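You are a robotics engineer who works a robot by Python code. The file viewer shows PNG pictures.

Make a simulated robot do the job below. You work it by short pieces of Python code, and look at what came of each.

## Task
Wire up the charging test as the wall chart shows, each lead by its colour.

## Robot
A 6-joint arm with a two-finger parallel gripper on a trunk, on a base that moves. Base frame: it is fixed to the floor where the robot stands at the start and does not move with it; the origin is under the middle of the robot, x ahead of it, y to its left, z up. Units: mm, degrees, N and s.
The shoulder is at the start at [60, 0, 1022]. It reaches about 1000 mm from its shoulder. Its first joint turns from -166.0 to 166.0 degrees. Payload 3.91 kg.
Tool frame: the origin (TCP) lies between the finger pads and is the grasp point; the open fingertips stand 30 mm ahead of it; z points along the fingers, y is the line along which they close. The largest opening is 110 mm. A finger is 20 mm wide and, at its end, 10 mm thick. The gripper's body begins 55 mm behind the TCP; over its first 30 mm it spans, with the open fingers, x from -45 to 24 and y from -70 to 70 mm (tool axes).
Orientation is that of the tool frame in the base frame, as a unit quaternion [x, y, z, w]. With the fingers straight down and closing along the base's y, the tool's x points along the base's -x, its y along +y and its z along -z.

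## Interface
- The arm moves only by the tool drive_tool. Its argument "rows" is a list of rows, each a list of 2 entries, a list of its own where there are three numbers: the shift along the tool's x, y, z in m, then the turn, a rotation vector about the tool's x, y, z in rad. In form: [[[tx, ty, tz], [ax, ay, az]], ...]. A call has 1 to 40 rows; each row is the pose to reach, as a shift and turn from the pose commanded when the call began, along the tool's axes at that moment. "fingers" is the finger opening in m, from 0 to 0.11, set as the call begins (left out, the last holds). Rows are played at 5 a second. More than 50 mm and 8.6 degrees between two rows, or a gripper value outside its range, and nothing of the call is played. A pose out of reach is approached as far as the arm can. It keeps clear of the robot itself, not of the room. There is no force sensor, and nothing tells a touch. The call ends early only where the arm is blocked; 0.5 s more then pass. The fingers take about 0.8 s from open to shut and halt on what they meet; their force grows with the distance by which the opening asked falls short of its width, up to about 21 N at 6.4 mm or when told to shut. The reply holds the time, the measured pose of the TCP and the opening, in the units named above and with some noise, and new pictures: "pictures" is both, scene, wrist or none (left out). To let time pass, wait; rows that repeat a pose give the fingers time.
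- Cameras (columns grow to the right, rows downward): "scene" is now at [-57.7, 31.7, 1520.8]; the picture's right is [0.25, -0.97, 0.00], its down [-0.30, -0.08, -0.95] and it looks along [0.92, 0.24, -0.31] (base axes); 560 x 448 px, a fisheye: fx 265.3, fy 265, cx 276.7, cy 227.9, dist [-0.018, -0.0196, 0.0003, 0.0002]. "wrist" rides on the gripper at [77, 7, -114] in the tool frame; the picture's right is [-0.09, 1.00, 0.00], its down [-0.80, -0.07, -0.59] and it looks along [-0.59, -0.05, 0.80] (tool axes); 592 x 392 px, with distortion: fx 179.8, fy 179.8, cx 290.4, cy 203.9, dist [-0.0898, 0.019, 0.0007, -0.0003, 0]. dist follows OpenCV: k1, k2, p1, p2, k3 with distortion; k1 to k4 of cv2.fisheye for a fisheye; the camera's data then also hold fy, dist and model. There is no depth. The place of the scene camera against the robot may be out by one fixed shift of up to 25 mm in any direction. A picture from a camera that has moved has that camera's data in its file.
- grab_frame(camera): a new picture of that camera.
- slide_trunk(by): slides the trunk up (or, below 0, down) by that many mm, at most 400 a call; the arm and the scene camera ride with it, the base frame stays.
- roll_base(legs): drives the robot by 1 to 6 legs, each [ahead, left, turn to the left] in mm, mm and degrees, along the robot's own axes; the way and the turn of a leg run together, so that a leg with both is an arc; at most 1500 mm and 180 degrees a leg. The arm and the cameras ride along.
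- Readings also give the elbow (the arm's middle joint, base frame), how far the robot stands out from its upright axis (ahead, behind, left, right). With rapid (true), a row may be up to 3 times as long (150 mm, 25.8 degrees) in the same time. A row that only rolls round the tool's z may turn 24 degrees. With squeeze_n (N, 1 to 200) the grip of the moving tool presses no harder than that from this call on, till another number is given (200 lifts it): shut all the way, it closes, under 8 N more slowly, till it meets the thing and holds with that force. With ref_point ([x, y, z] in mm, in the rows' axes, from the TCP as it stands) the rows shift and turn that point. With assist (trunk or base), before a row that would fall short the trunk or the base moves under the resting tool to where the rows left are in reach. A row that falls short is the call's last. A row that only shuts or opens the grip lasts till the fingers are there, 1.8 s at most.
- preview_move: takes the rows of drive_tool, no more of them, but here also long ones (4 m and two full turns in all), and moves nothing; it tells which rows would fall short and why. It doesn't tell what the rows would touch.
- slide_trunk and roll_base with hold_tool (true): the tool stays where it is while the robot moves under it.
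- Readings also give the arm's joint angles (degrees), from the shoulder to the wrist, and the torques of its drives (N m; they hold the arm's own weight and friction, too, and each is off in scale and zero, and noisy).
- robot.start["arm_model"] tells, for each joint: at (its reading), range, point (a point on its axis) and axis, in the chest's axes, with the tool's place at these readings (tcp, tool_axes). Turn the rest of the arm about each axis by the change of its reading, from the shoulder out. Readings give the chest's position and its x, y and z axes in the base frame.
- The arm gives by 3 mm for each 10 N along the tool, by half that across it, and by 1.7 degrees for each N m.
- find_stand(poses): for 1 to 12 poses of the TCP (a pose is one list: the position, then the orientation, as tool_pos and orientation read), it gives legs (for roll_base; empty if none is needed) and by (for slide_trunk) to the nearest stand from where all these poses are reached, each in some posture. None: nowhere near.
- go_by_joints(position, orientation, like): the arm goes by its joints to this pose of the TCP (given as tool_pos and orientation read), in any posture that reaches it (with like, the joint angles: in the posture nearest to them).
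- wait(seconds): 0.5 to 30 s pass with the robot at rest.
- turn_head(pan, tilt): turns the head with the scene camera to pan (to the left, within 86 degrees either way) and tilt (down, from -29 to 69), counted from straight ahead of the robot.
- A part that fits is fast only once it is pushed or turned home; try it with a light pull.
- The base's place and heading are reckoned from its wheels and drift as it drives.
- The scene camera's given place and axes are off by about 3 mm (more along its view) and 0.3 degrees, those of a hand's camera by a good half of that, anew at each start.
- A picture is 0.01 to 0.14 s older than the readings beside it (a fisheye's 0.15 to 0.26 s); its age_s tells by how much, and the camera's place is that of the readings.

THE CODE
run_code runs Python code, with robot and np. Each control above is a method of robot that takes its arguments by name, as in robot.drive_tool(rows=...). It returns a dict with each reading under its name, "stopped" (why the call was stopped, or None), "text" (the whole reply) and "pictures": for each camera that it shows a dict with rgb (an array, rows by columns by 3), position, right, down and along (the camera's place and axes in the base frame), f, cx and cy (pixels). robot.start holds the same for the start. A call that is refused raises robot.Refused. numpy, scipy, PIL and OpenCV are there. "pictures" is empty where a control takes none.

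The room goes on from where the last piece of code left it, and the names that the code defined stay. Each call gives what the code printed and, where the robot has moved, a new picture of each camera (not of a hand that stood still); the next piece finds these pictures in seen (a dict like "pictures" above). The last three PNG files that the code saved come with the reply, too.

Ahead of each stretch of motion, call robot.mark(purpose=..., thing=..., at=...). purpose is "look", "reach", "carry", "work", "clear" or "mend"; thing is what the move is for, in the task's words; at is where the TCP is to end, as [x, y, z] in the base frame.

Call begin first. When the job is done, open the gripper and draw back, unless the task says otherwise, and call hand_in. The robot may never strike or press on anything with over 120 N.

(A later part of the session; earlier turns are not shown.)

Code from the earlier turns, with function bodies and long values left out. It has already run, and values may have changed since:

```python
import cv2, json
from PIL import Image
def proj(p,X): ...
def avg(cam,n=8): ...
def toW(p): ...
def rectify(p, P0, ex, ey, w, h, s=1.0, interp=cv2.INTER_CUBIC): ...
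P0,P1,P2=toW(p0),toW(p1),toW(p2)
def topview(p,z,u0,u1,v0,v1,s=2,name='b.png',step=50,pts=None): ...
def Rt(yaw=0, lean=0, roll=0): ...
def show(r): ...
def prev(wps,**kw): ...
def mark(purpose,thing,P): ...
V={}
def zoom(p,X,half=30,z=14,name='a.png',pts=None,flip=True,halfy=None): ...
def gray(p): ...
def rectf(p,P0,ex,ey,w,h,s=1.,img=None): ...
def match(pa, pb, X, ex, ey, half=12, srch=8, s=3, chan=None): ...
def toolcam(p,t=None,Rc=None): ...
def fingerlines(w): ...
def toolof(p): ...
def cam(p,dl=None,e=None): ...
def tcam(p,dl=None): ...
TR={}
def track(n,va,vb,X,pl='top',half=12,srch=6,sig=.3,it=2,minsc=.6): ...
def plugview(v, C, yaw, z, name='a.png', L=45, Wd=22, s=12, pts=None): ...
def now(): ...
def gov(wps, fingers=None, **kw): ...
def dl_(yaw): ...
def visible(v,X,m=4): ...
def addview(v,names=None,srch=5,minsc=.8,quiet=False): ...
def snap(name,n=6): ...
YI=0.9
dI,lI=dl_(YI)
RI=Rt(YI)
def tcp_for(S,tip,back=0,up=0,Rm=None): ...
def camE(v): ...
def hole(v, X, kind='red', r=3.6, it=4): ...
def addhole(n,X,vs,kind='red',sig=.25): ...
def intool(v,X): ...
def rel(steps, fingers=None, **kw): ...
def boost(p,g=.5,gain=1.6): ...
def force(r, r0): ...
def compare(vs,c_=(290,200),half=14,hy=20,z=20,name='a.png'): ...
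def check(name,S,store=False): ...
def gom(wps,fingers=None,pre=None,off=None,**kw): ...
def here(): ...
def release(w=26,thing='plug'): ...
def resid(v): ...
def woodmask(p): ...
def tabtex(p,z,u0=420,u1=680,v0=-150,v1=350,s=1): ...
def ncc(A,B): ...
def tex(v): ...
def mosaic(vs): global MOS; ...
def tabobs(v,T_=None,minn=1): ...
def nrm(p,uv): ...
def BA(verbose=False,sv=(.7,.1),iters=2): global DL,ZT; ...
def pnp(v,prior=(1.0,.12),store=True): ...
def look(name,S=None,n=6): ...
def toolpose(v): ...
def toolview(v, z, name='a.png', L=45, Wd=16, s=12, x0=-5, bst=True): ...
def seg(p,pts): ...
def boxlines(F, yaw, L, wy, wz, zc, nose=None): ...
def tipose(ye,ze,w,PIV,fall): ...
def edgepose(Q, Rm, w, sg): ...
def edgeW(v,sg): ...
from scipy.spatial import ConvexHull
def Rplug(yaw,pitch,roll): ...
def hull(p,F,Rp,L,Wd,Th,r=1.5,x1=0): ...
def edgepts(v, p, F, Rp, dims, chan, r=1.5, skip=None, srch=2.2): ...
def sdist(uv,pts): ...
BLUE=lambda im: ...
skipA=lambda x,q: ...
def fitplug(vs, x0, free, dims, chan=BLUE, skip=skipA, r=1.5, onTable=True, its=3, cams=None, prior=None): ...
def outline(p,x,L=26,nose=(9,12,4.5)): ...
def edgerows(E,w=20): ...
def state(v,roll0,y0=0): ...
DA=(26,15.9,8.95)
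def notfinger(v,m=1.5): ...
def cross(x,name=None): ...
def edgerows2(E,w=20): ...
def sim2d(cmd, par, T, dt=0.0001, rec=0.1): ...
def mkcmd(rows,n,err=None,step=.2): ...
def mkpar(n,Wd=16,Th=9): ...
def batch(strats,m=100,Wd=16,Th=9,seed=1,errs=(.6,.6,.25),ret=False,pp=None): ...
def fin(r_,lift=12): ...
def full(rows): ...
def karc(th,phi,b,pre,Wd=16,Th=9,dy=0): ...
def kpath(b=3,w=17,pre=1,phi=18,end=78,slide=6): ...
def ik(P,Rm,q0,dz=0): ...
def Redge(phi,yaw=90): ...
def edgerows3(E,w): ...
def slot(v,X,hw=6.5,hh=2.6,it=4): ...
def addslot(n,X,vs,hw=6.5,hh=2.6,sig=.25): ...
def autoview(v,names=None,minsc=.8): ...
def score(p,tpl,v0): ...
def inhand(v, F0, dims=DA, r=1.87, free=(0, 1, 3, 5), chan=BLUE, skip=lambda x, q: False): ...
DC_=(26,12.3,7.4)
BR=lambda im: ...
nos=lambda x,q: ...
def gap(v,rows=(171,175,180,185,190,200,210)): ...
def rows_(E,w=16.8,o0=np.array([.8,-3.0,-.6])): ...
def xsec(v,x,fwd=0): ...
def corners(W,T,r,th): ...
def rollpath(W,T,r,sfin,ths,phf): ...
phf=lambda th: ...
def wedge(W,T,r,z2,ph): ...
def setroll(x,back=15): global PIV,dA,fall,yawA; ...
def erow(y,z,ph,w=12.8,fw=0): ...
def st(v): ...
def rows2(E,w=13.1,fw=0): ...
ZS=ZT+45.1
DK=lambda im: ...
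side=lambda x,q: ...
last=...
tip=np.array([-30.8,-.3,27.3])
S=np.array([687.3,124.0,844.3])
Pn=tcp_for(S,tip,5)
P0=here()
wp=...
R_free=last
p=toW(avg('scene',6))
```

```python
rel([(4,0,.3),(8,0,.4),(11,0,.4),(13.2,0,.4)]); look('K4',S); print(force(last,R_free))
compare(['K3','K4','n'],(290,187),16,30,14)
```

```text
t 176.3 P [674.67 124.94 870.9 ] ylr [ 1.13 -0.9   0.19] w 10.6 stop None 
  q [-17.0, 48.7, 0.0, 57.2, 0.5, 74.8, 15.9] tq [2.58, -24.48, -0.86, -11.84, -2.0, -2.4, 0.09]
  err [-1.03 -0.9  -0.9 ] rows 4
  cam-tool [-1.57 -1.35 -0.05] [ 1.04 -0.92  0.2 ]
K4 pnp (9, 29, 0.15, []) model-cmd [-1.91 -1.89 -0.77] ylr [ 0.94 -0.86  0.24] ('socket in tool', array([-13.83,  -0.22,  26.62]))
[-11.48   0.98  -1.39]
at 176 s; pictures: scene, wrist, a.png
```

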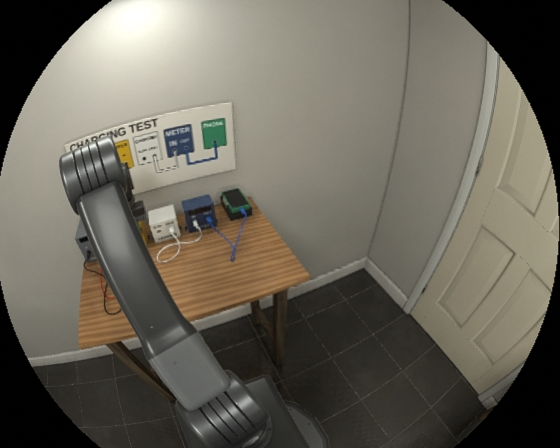

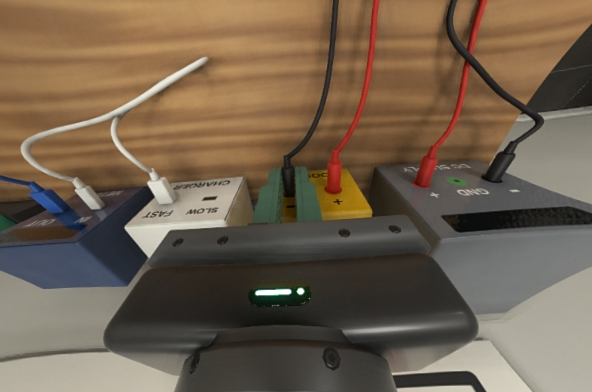

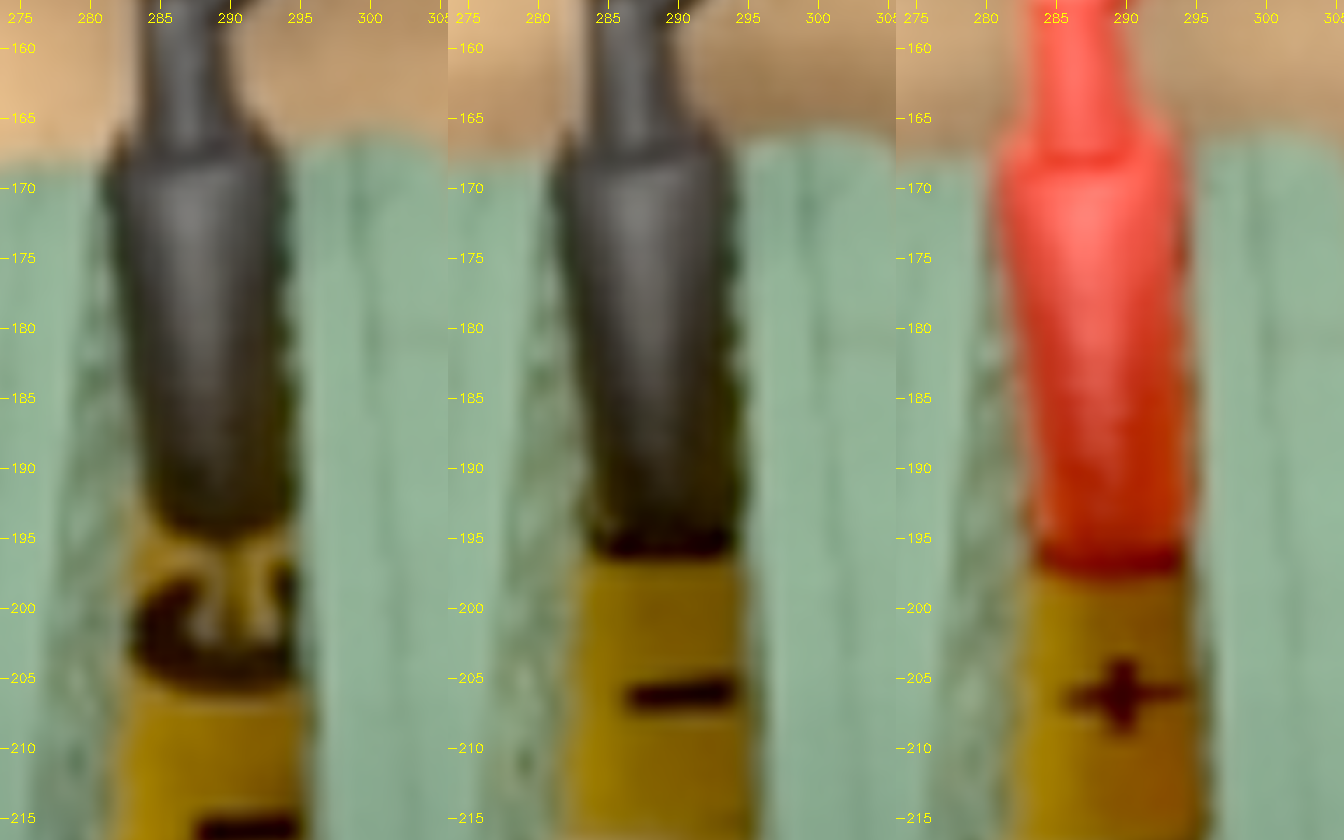

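```python
rel([(-3,0,0),(-5.4,0,0)]); look('K5',S); print(force(last,R_free))
compare(['K4','K5'],(290,187),16,30,14)
Pe=np.array([550,30,985.])
wp=[(here()+[-3,0,48],RI),(Pe,Rt(YI,24))]
prev(wp)
```

```text
t 176.9 P [674.31 124.87 870.6 ] ylr [ 1.02 -0.18  0.27] w 10.6 stop None 
  q [-17.0, 48.2, 0.0, 58.1, 0.4, 73.6, 16.0] tq [1.06, -23.68, -0.77, -6.82, -1.37, 0.45, 0.16]
  err [ 4.01 -0.89 -1.2 ] rows 2
  cam-tool [ 3.53 -1.87 -0.33] [ 1.07 -0.07  0.32]
K5 pnp (9, 29, 0.1, []) model-cmd [ 3.54 -1.67 -0.68] ylr [ 0.94 -0.23  0.3 ] ('socket in tool', array([-13.92,  -0.25,  26.56]))
[ 1.19  1.96 -1.69]
every row is in reach
at 177 s; pictures: scene, wrist, a.png
```

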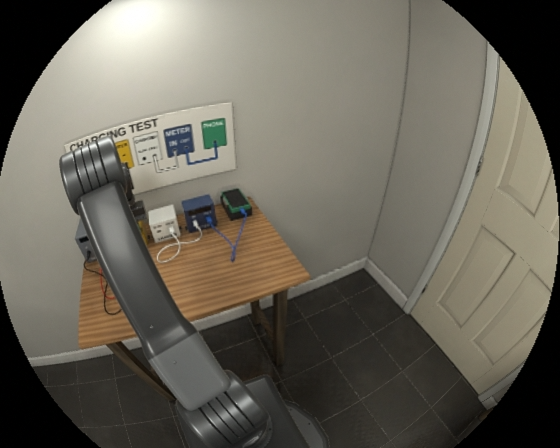

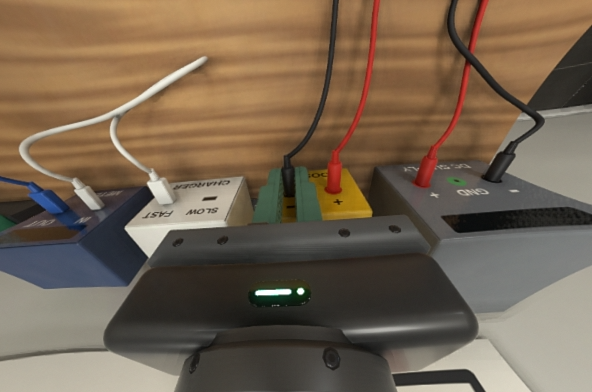

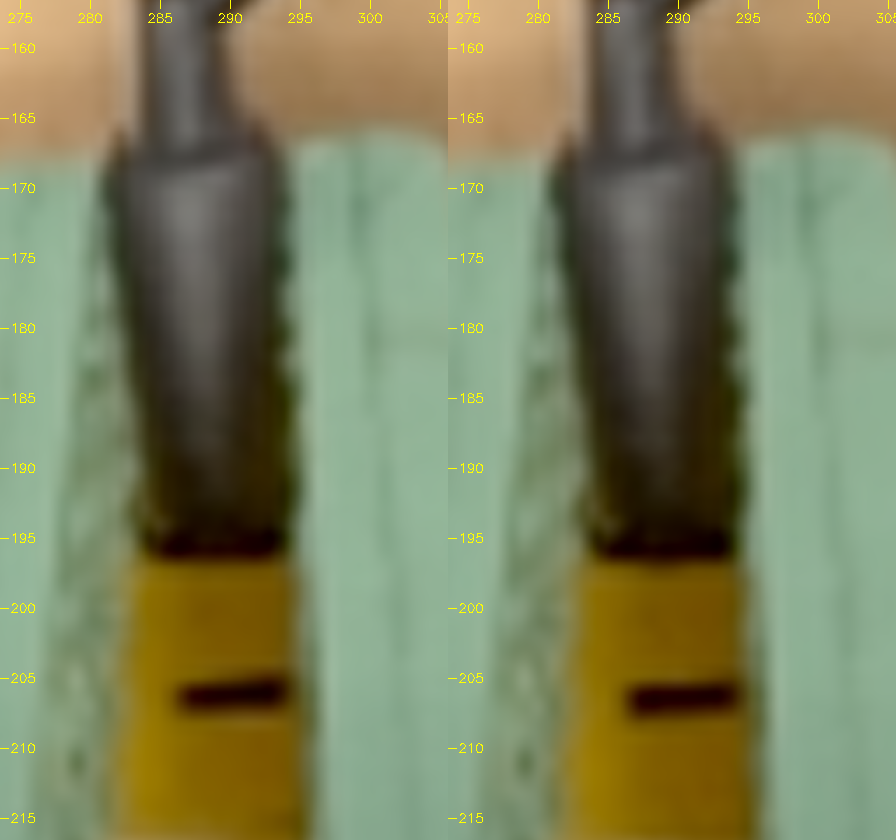

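```python
OFF=np.array([2.,-1.7,-.5]); P0=here()
mark('clear','black plug in booster minus',Pe)
release(26)
gom([(P0+[-3,0,50],RI),(Pe,Rt(YI,24))],v=40)
snap('Z',10); autoview('Z'); print(pnp('Z'))
im=np.clip(V['Z']['rgb'],0,255).astype(np.uint8)[::-1,::-1]
Image.fromarray(im[140:392]).resize((1776,756),Image.LANCZOS).save('a.png')
topview(camE('Z'),ZS,600,740,-300,370,2.8,'b.png',step=50)
p=toW(avg('scene',8)); zoom(p,(165,210),125,5,'c.png',halfy=115);
```

```text
t 177.9 P [674.31 124.87 869.9 ] ylr [ 1.13 -0.15  0.38] w 25.6 stop None 
  q [-17.1, 48.0, 0.0, 58.4, 0.3, 73.4, 16.0] tq [-0.12, -23.66, -0.89, -7.54, -0.93, 0.14, 0.15]
  err [ 4.01 -0.89 -1.9 ] rows 1
t 180.1 P [551.52  28.13 984.5 ] ylr [ 0.78 23.81  0.09] w 25.6 stop None 
  q [-12.6, 16.4, 0.0, 92.3, -6.3, 48.1, 15.1] tq [-0.22, -12.09, -0.82, -7.72, -1.03, -0.23, 0.15]
  err [ 3.52 -3.57 -1.  ] rows 8
(array([-1.19,  0.13,  0.64, -0.04, -0.  , -0.09]), 7, 38, 0.1, [])
at 180 s; pictures: scene, wrist, a.png, b.png, c.png
```

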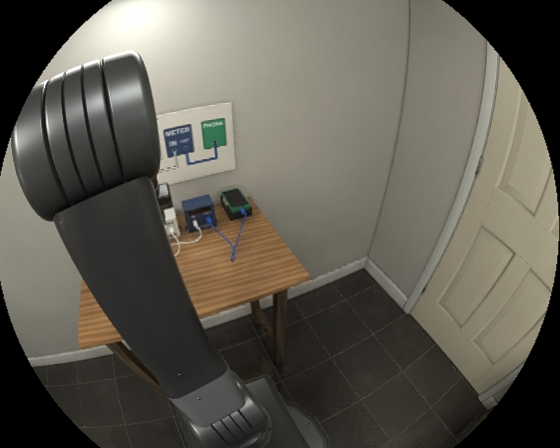

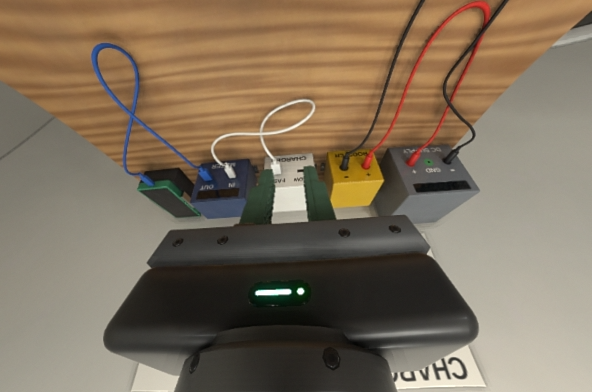

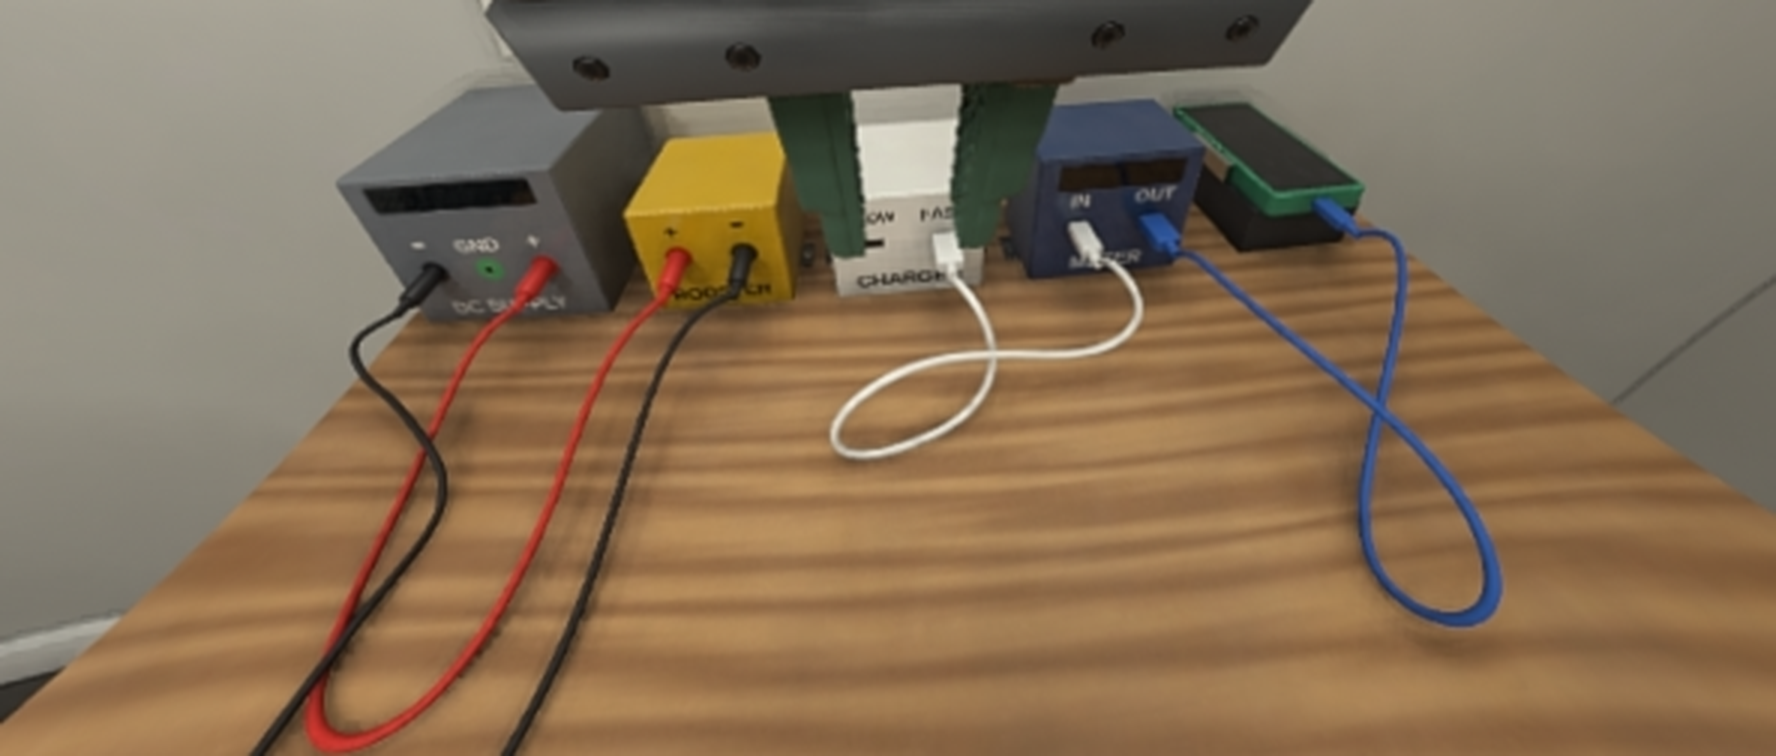

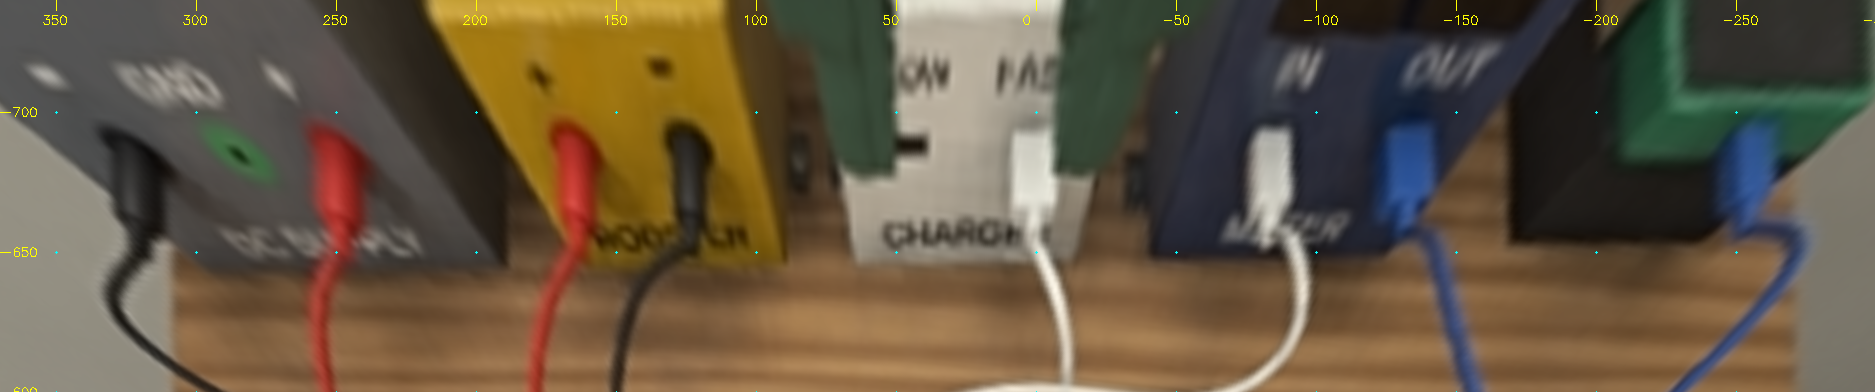

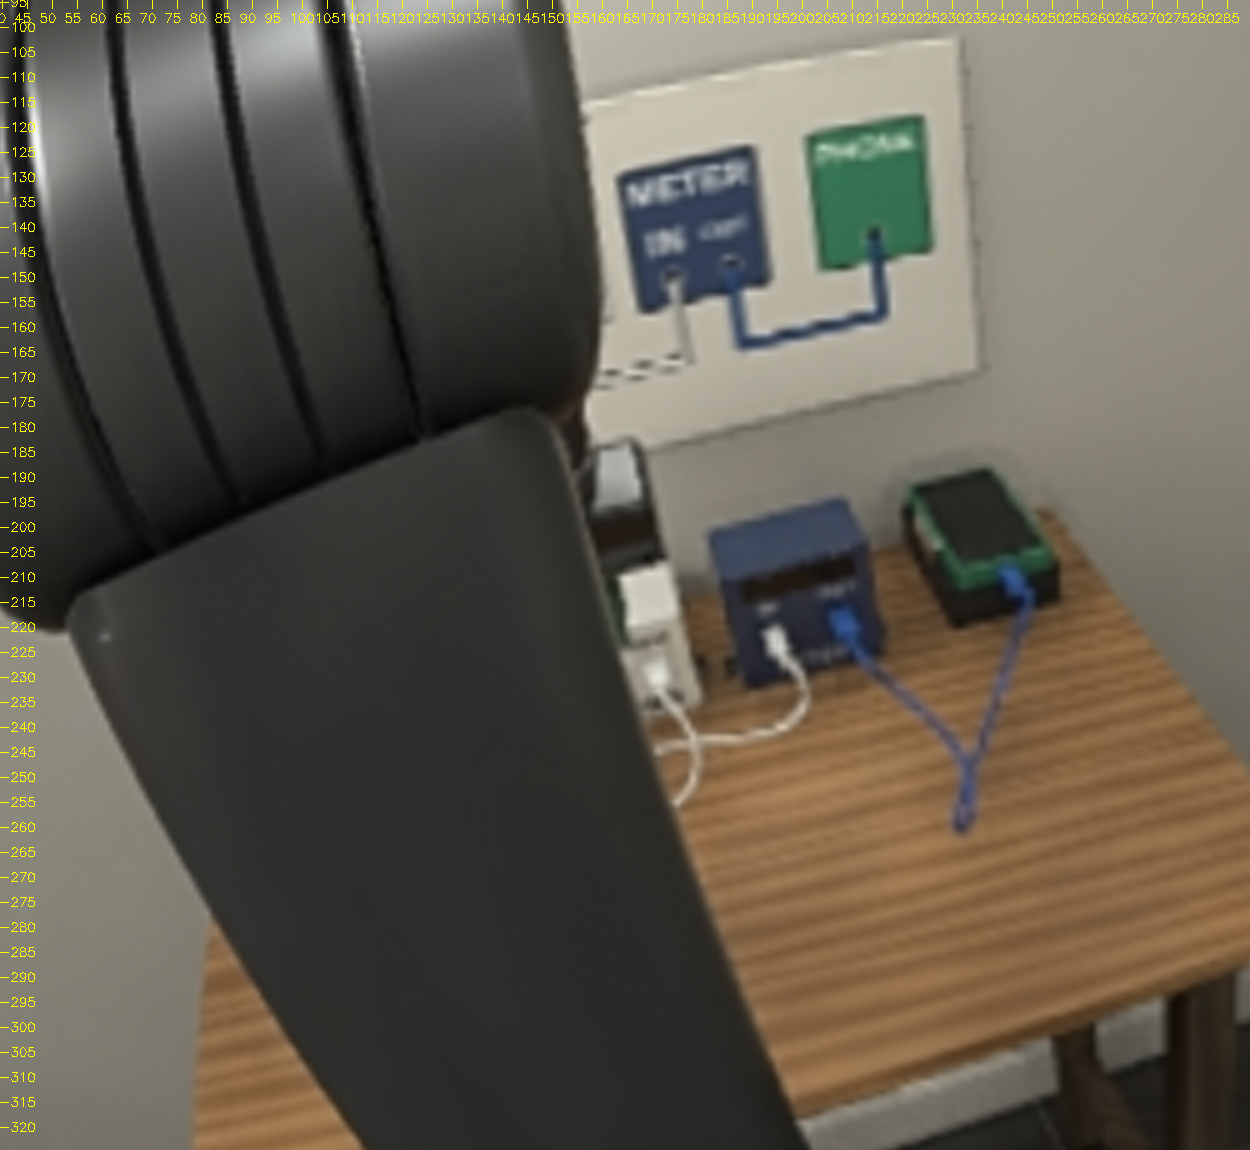

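```python
SO=dict(Sm=([684.35,320.55],'b'),Sp=([685.9,248.2],'b'),Bp=([686.6,164.1],'b'),Bm=([687.3,124.0],'b'),FA=([688.7,1.8],'A'),IN=([690.4,-82.9],'C'),OU=([690.6,-130.5],'A'),PH=([692.4,-252.6],'C'))
def ol(p,n):
    (u,v),k=SO[n]; F=np.array([u,v,ZS])
    if k=='b':
        a=np.linspace(0,2*np.pi,40); X=np.vstack([F-x*dI+5.5*(np.cos(a)[:,None]*lI+np.sin(a)[:,None]*[0,0,1]) for x in (0,26)]); uv=proj(p,X); h=uv[ConvexHull(uv).vertices]
    else: D=DA if k=='A' else DC_; h=hull(p,F,Rplug(YI,0,0),*D,1.9)[0]
    return [np.vstack([h,h[:1]])],F-14*dI
def tile(v,n,half):
    p=camE(v); o,c=ol(p,n); return zoom(boost(p,.7,1.3),c,half,int(220/half),None,pts=o)[:432,:432]
r1=[tile('Z',n,12) for n in SO]
r2=[tile(v,n,22) for v,n in (('K5','Sm'),('K5','Sp'),('K5','Bp'),('K5','FA'))]
Image.fromarray(np.vstack([np.hstack(r1[:4]),np.hstack(r1[4:]),np.hstack(r2)])).save('a.png')
Image.fromarray(rectify(P2,[800,400,1260],[0,-1,0],[0,0,-1],760,330,2,cv2.INTER_LANCZOS4)).save('b.png')
```

```text
at 180 s; pictures: a.png, b.png
```

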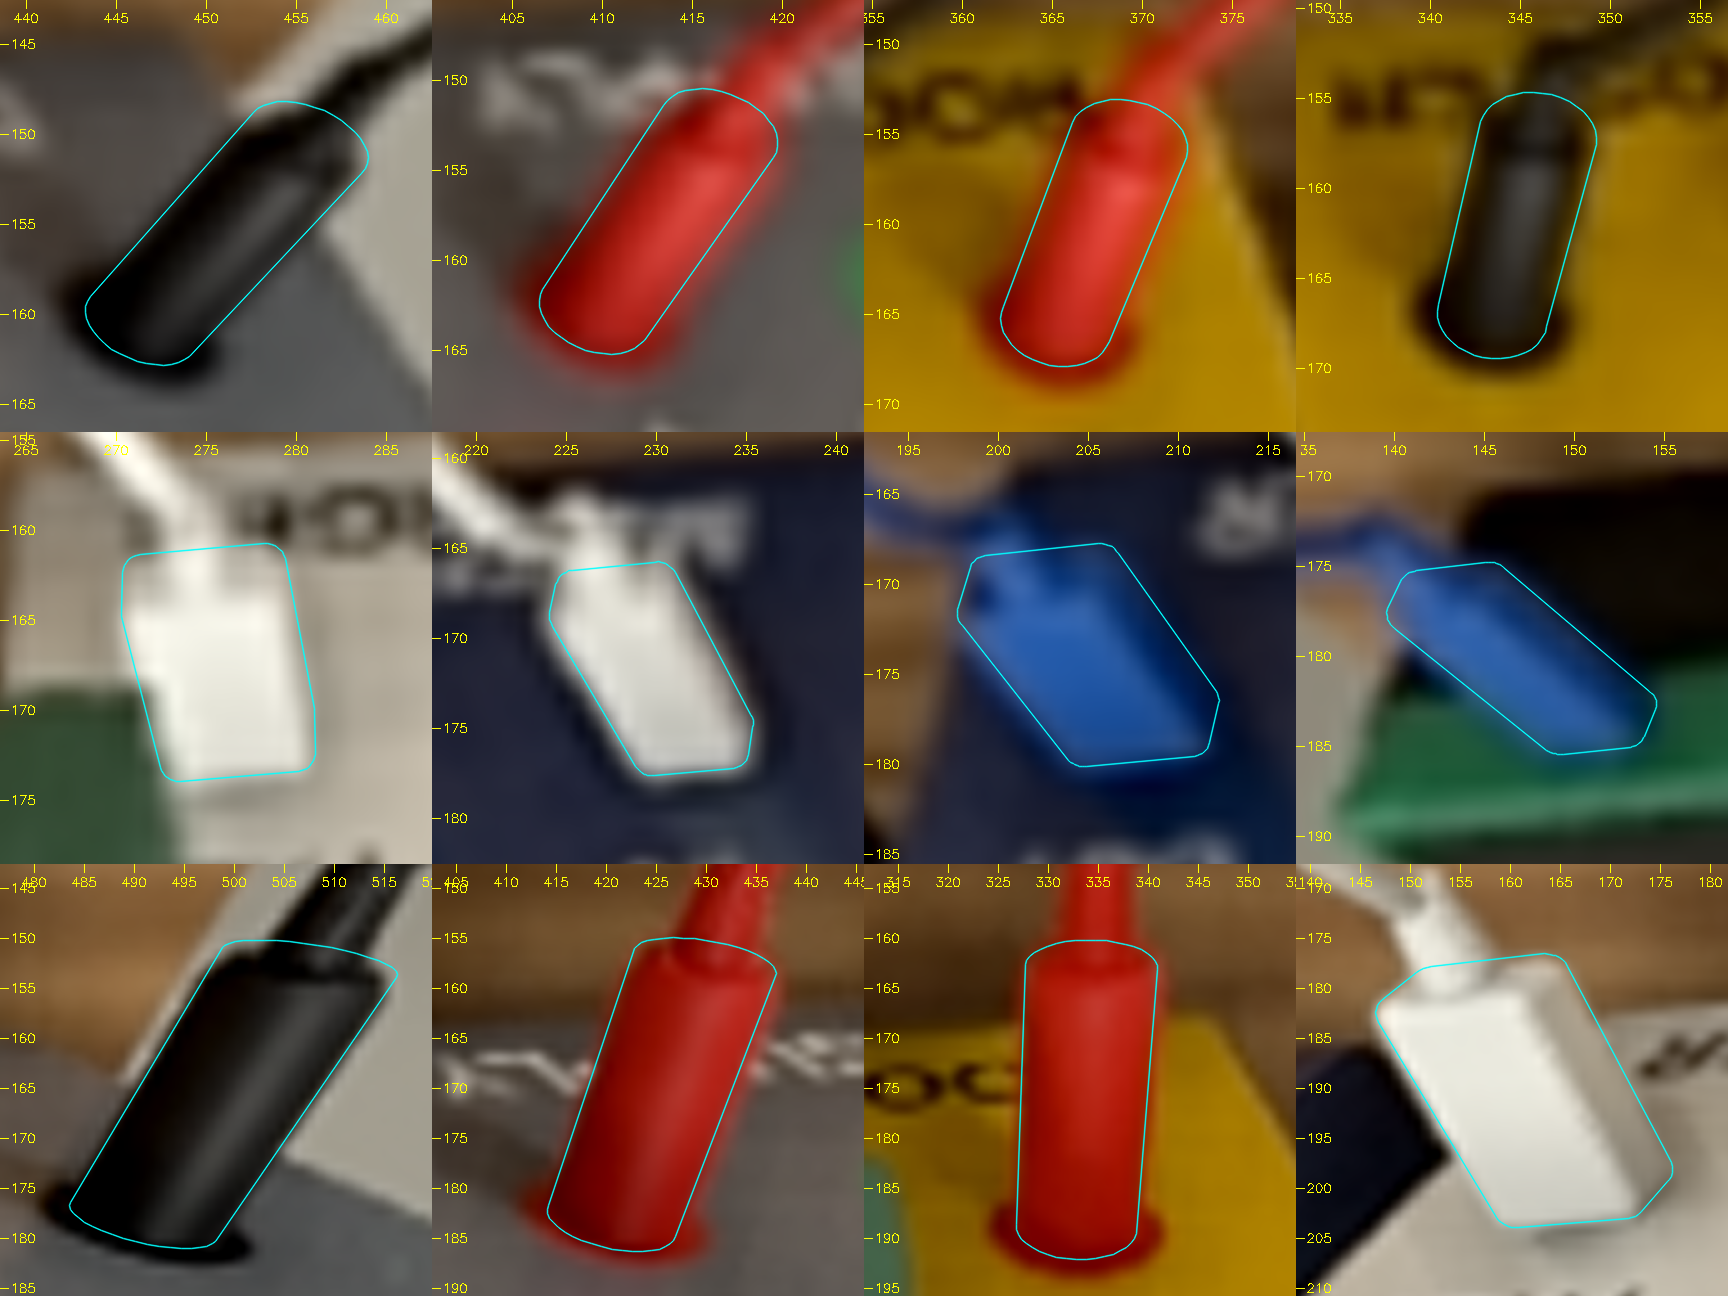

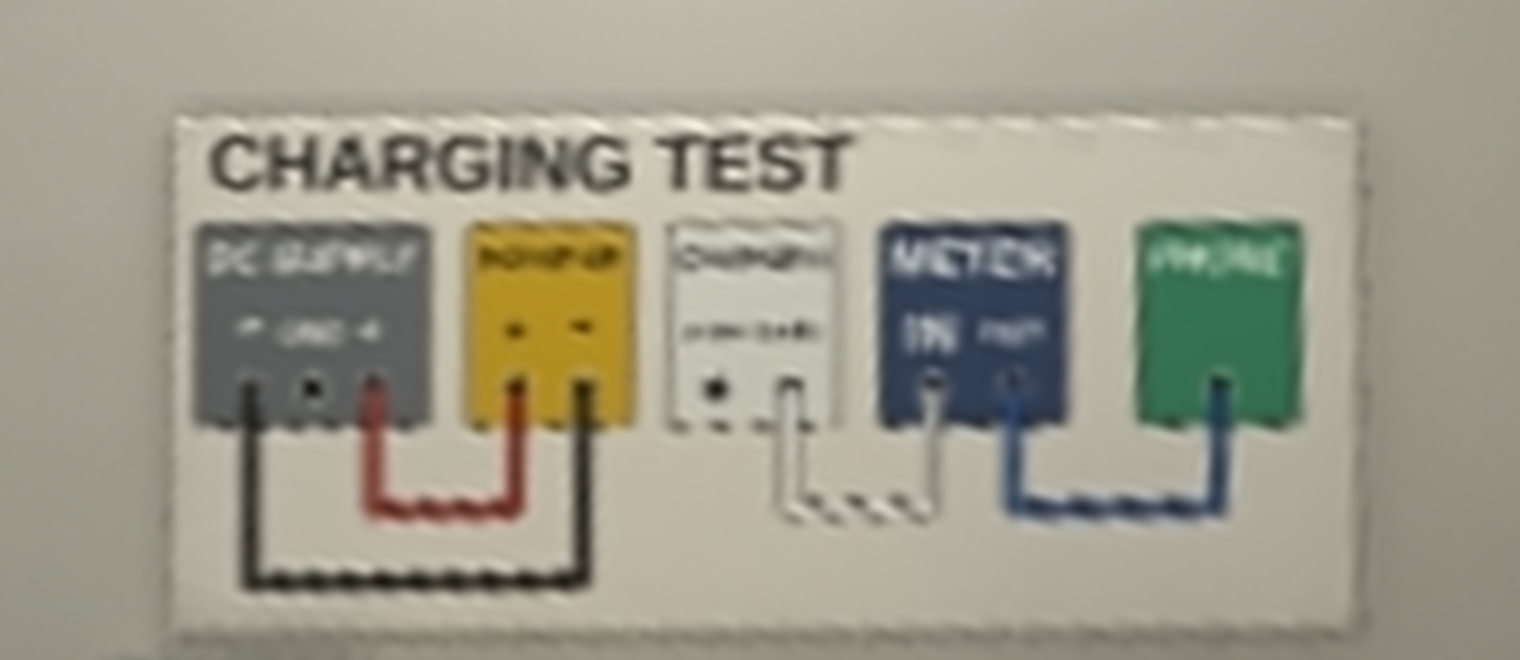

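Request:
hand_in()

```text
Handed in.
```

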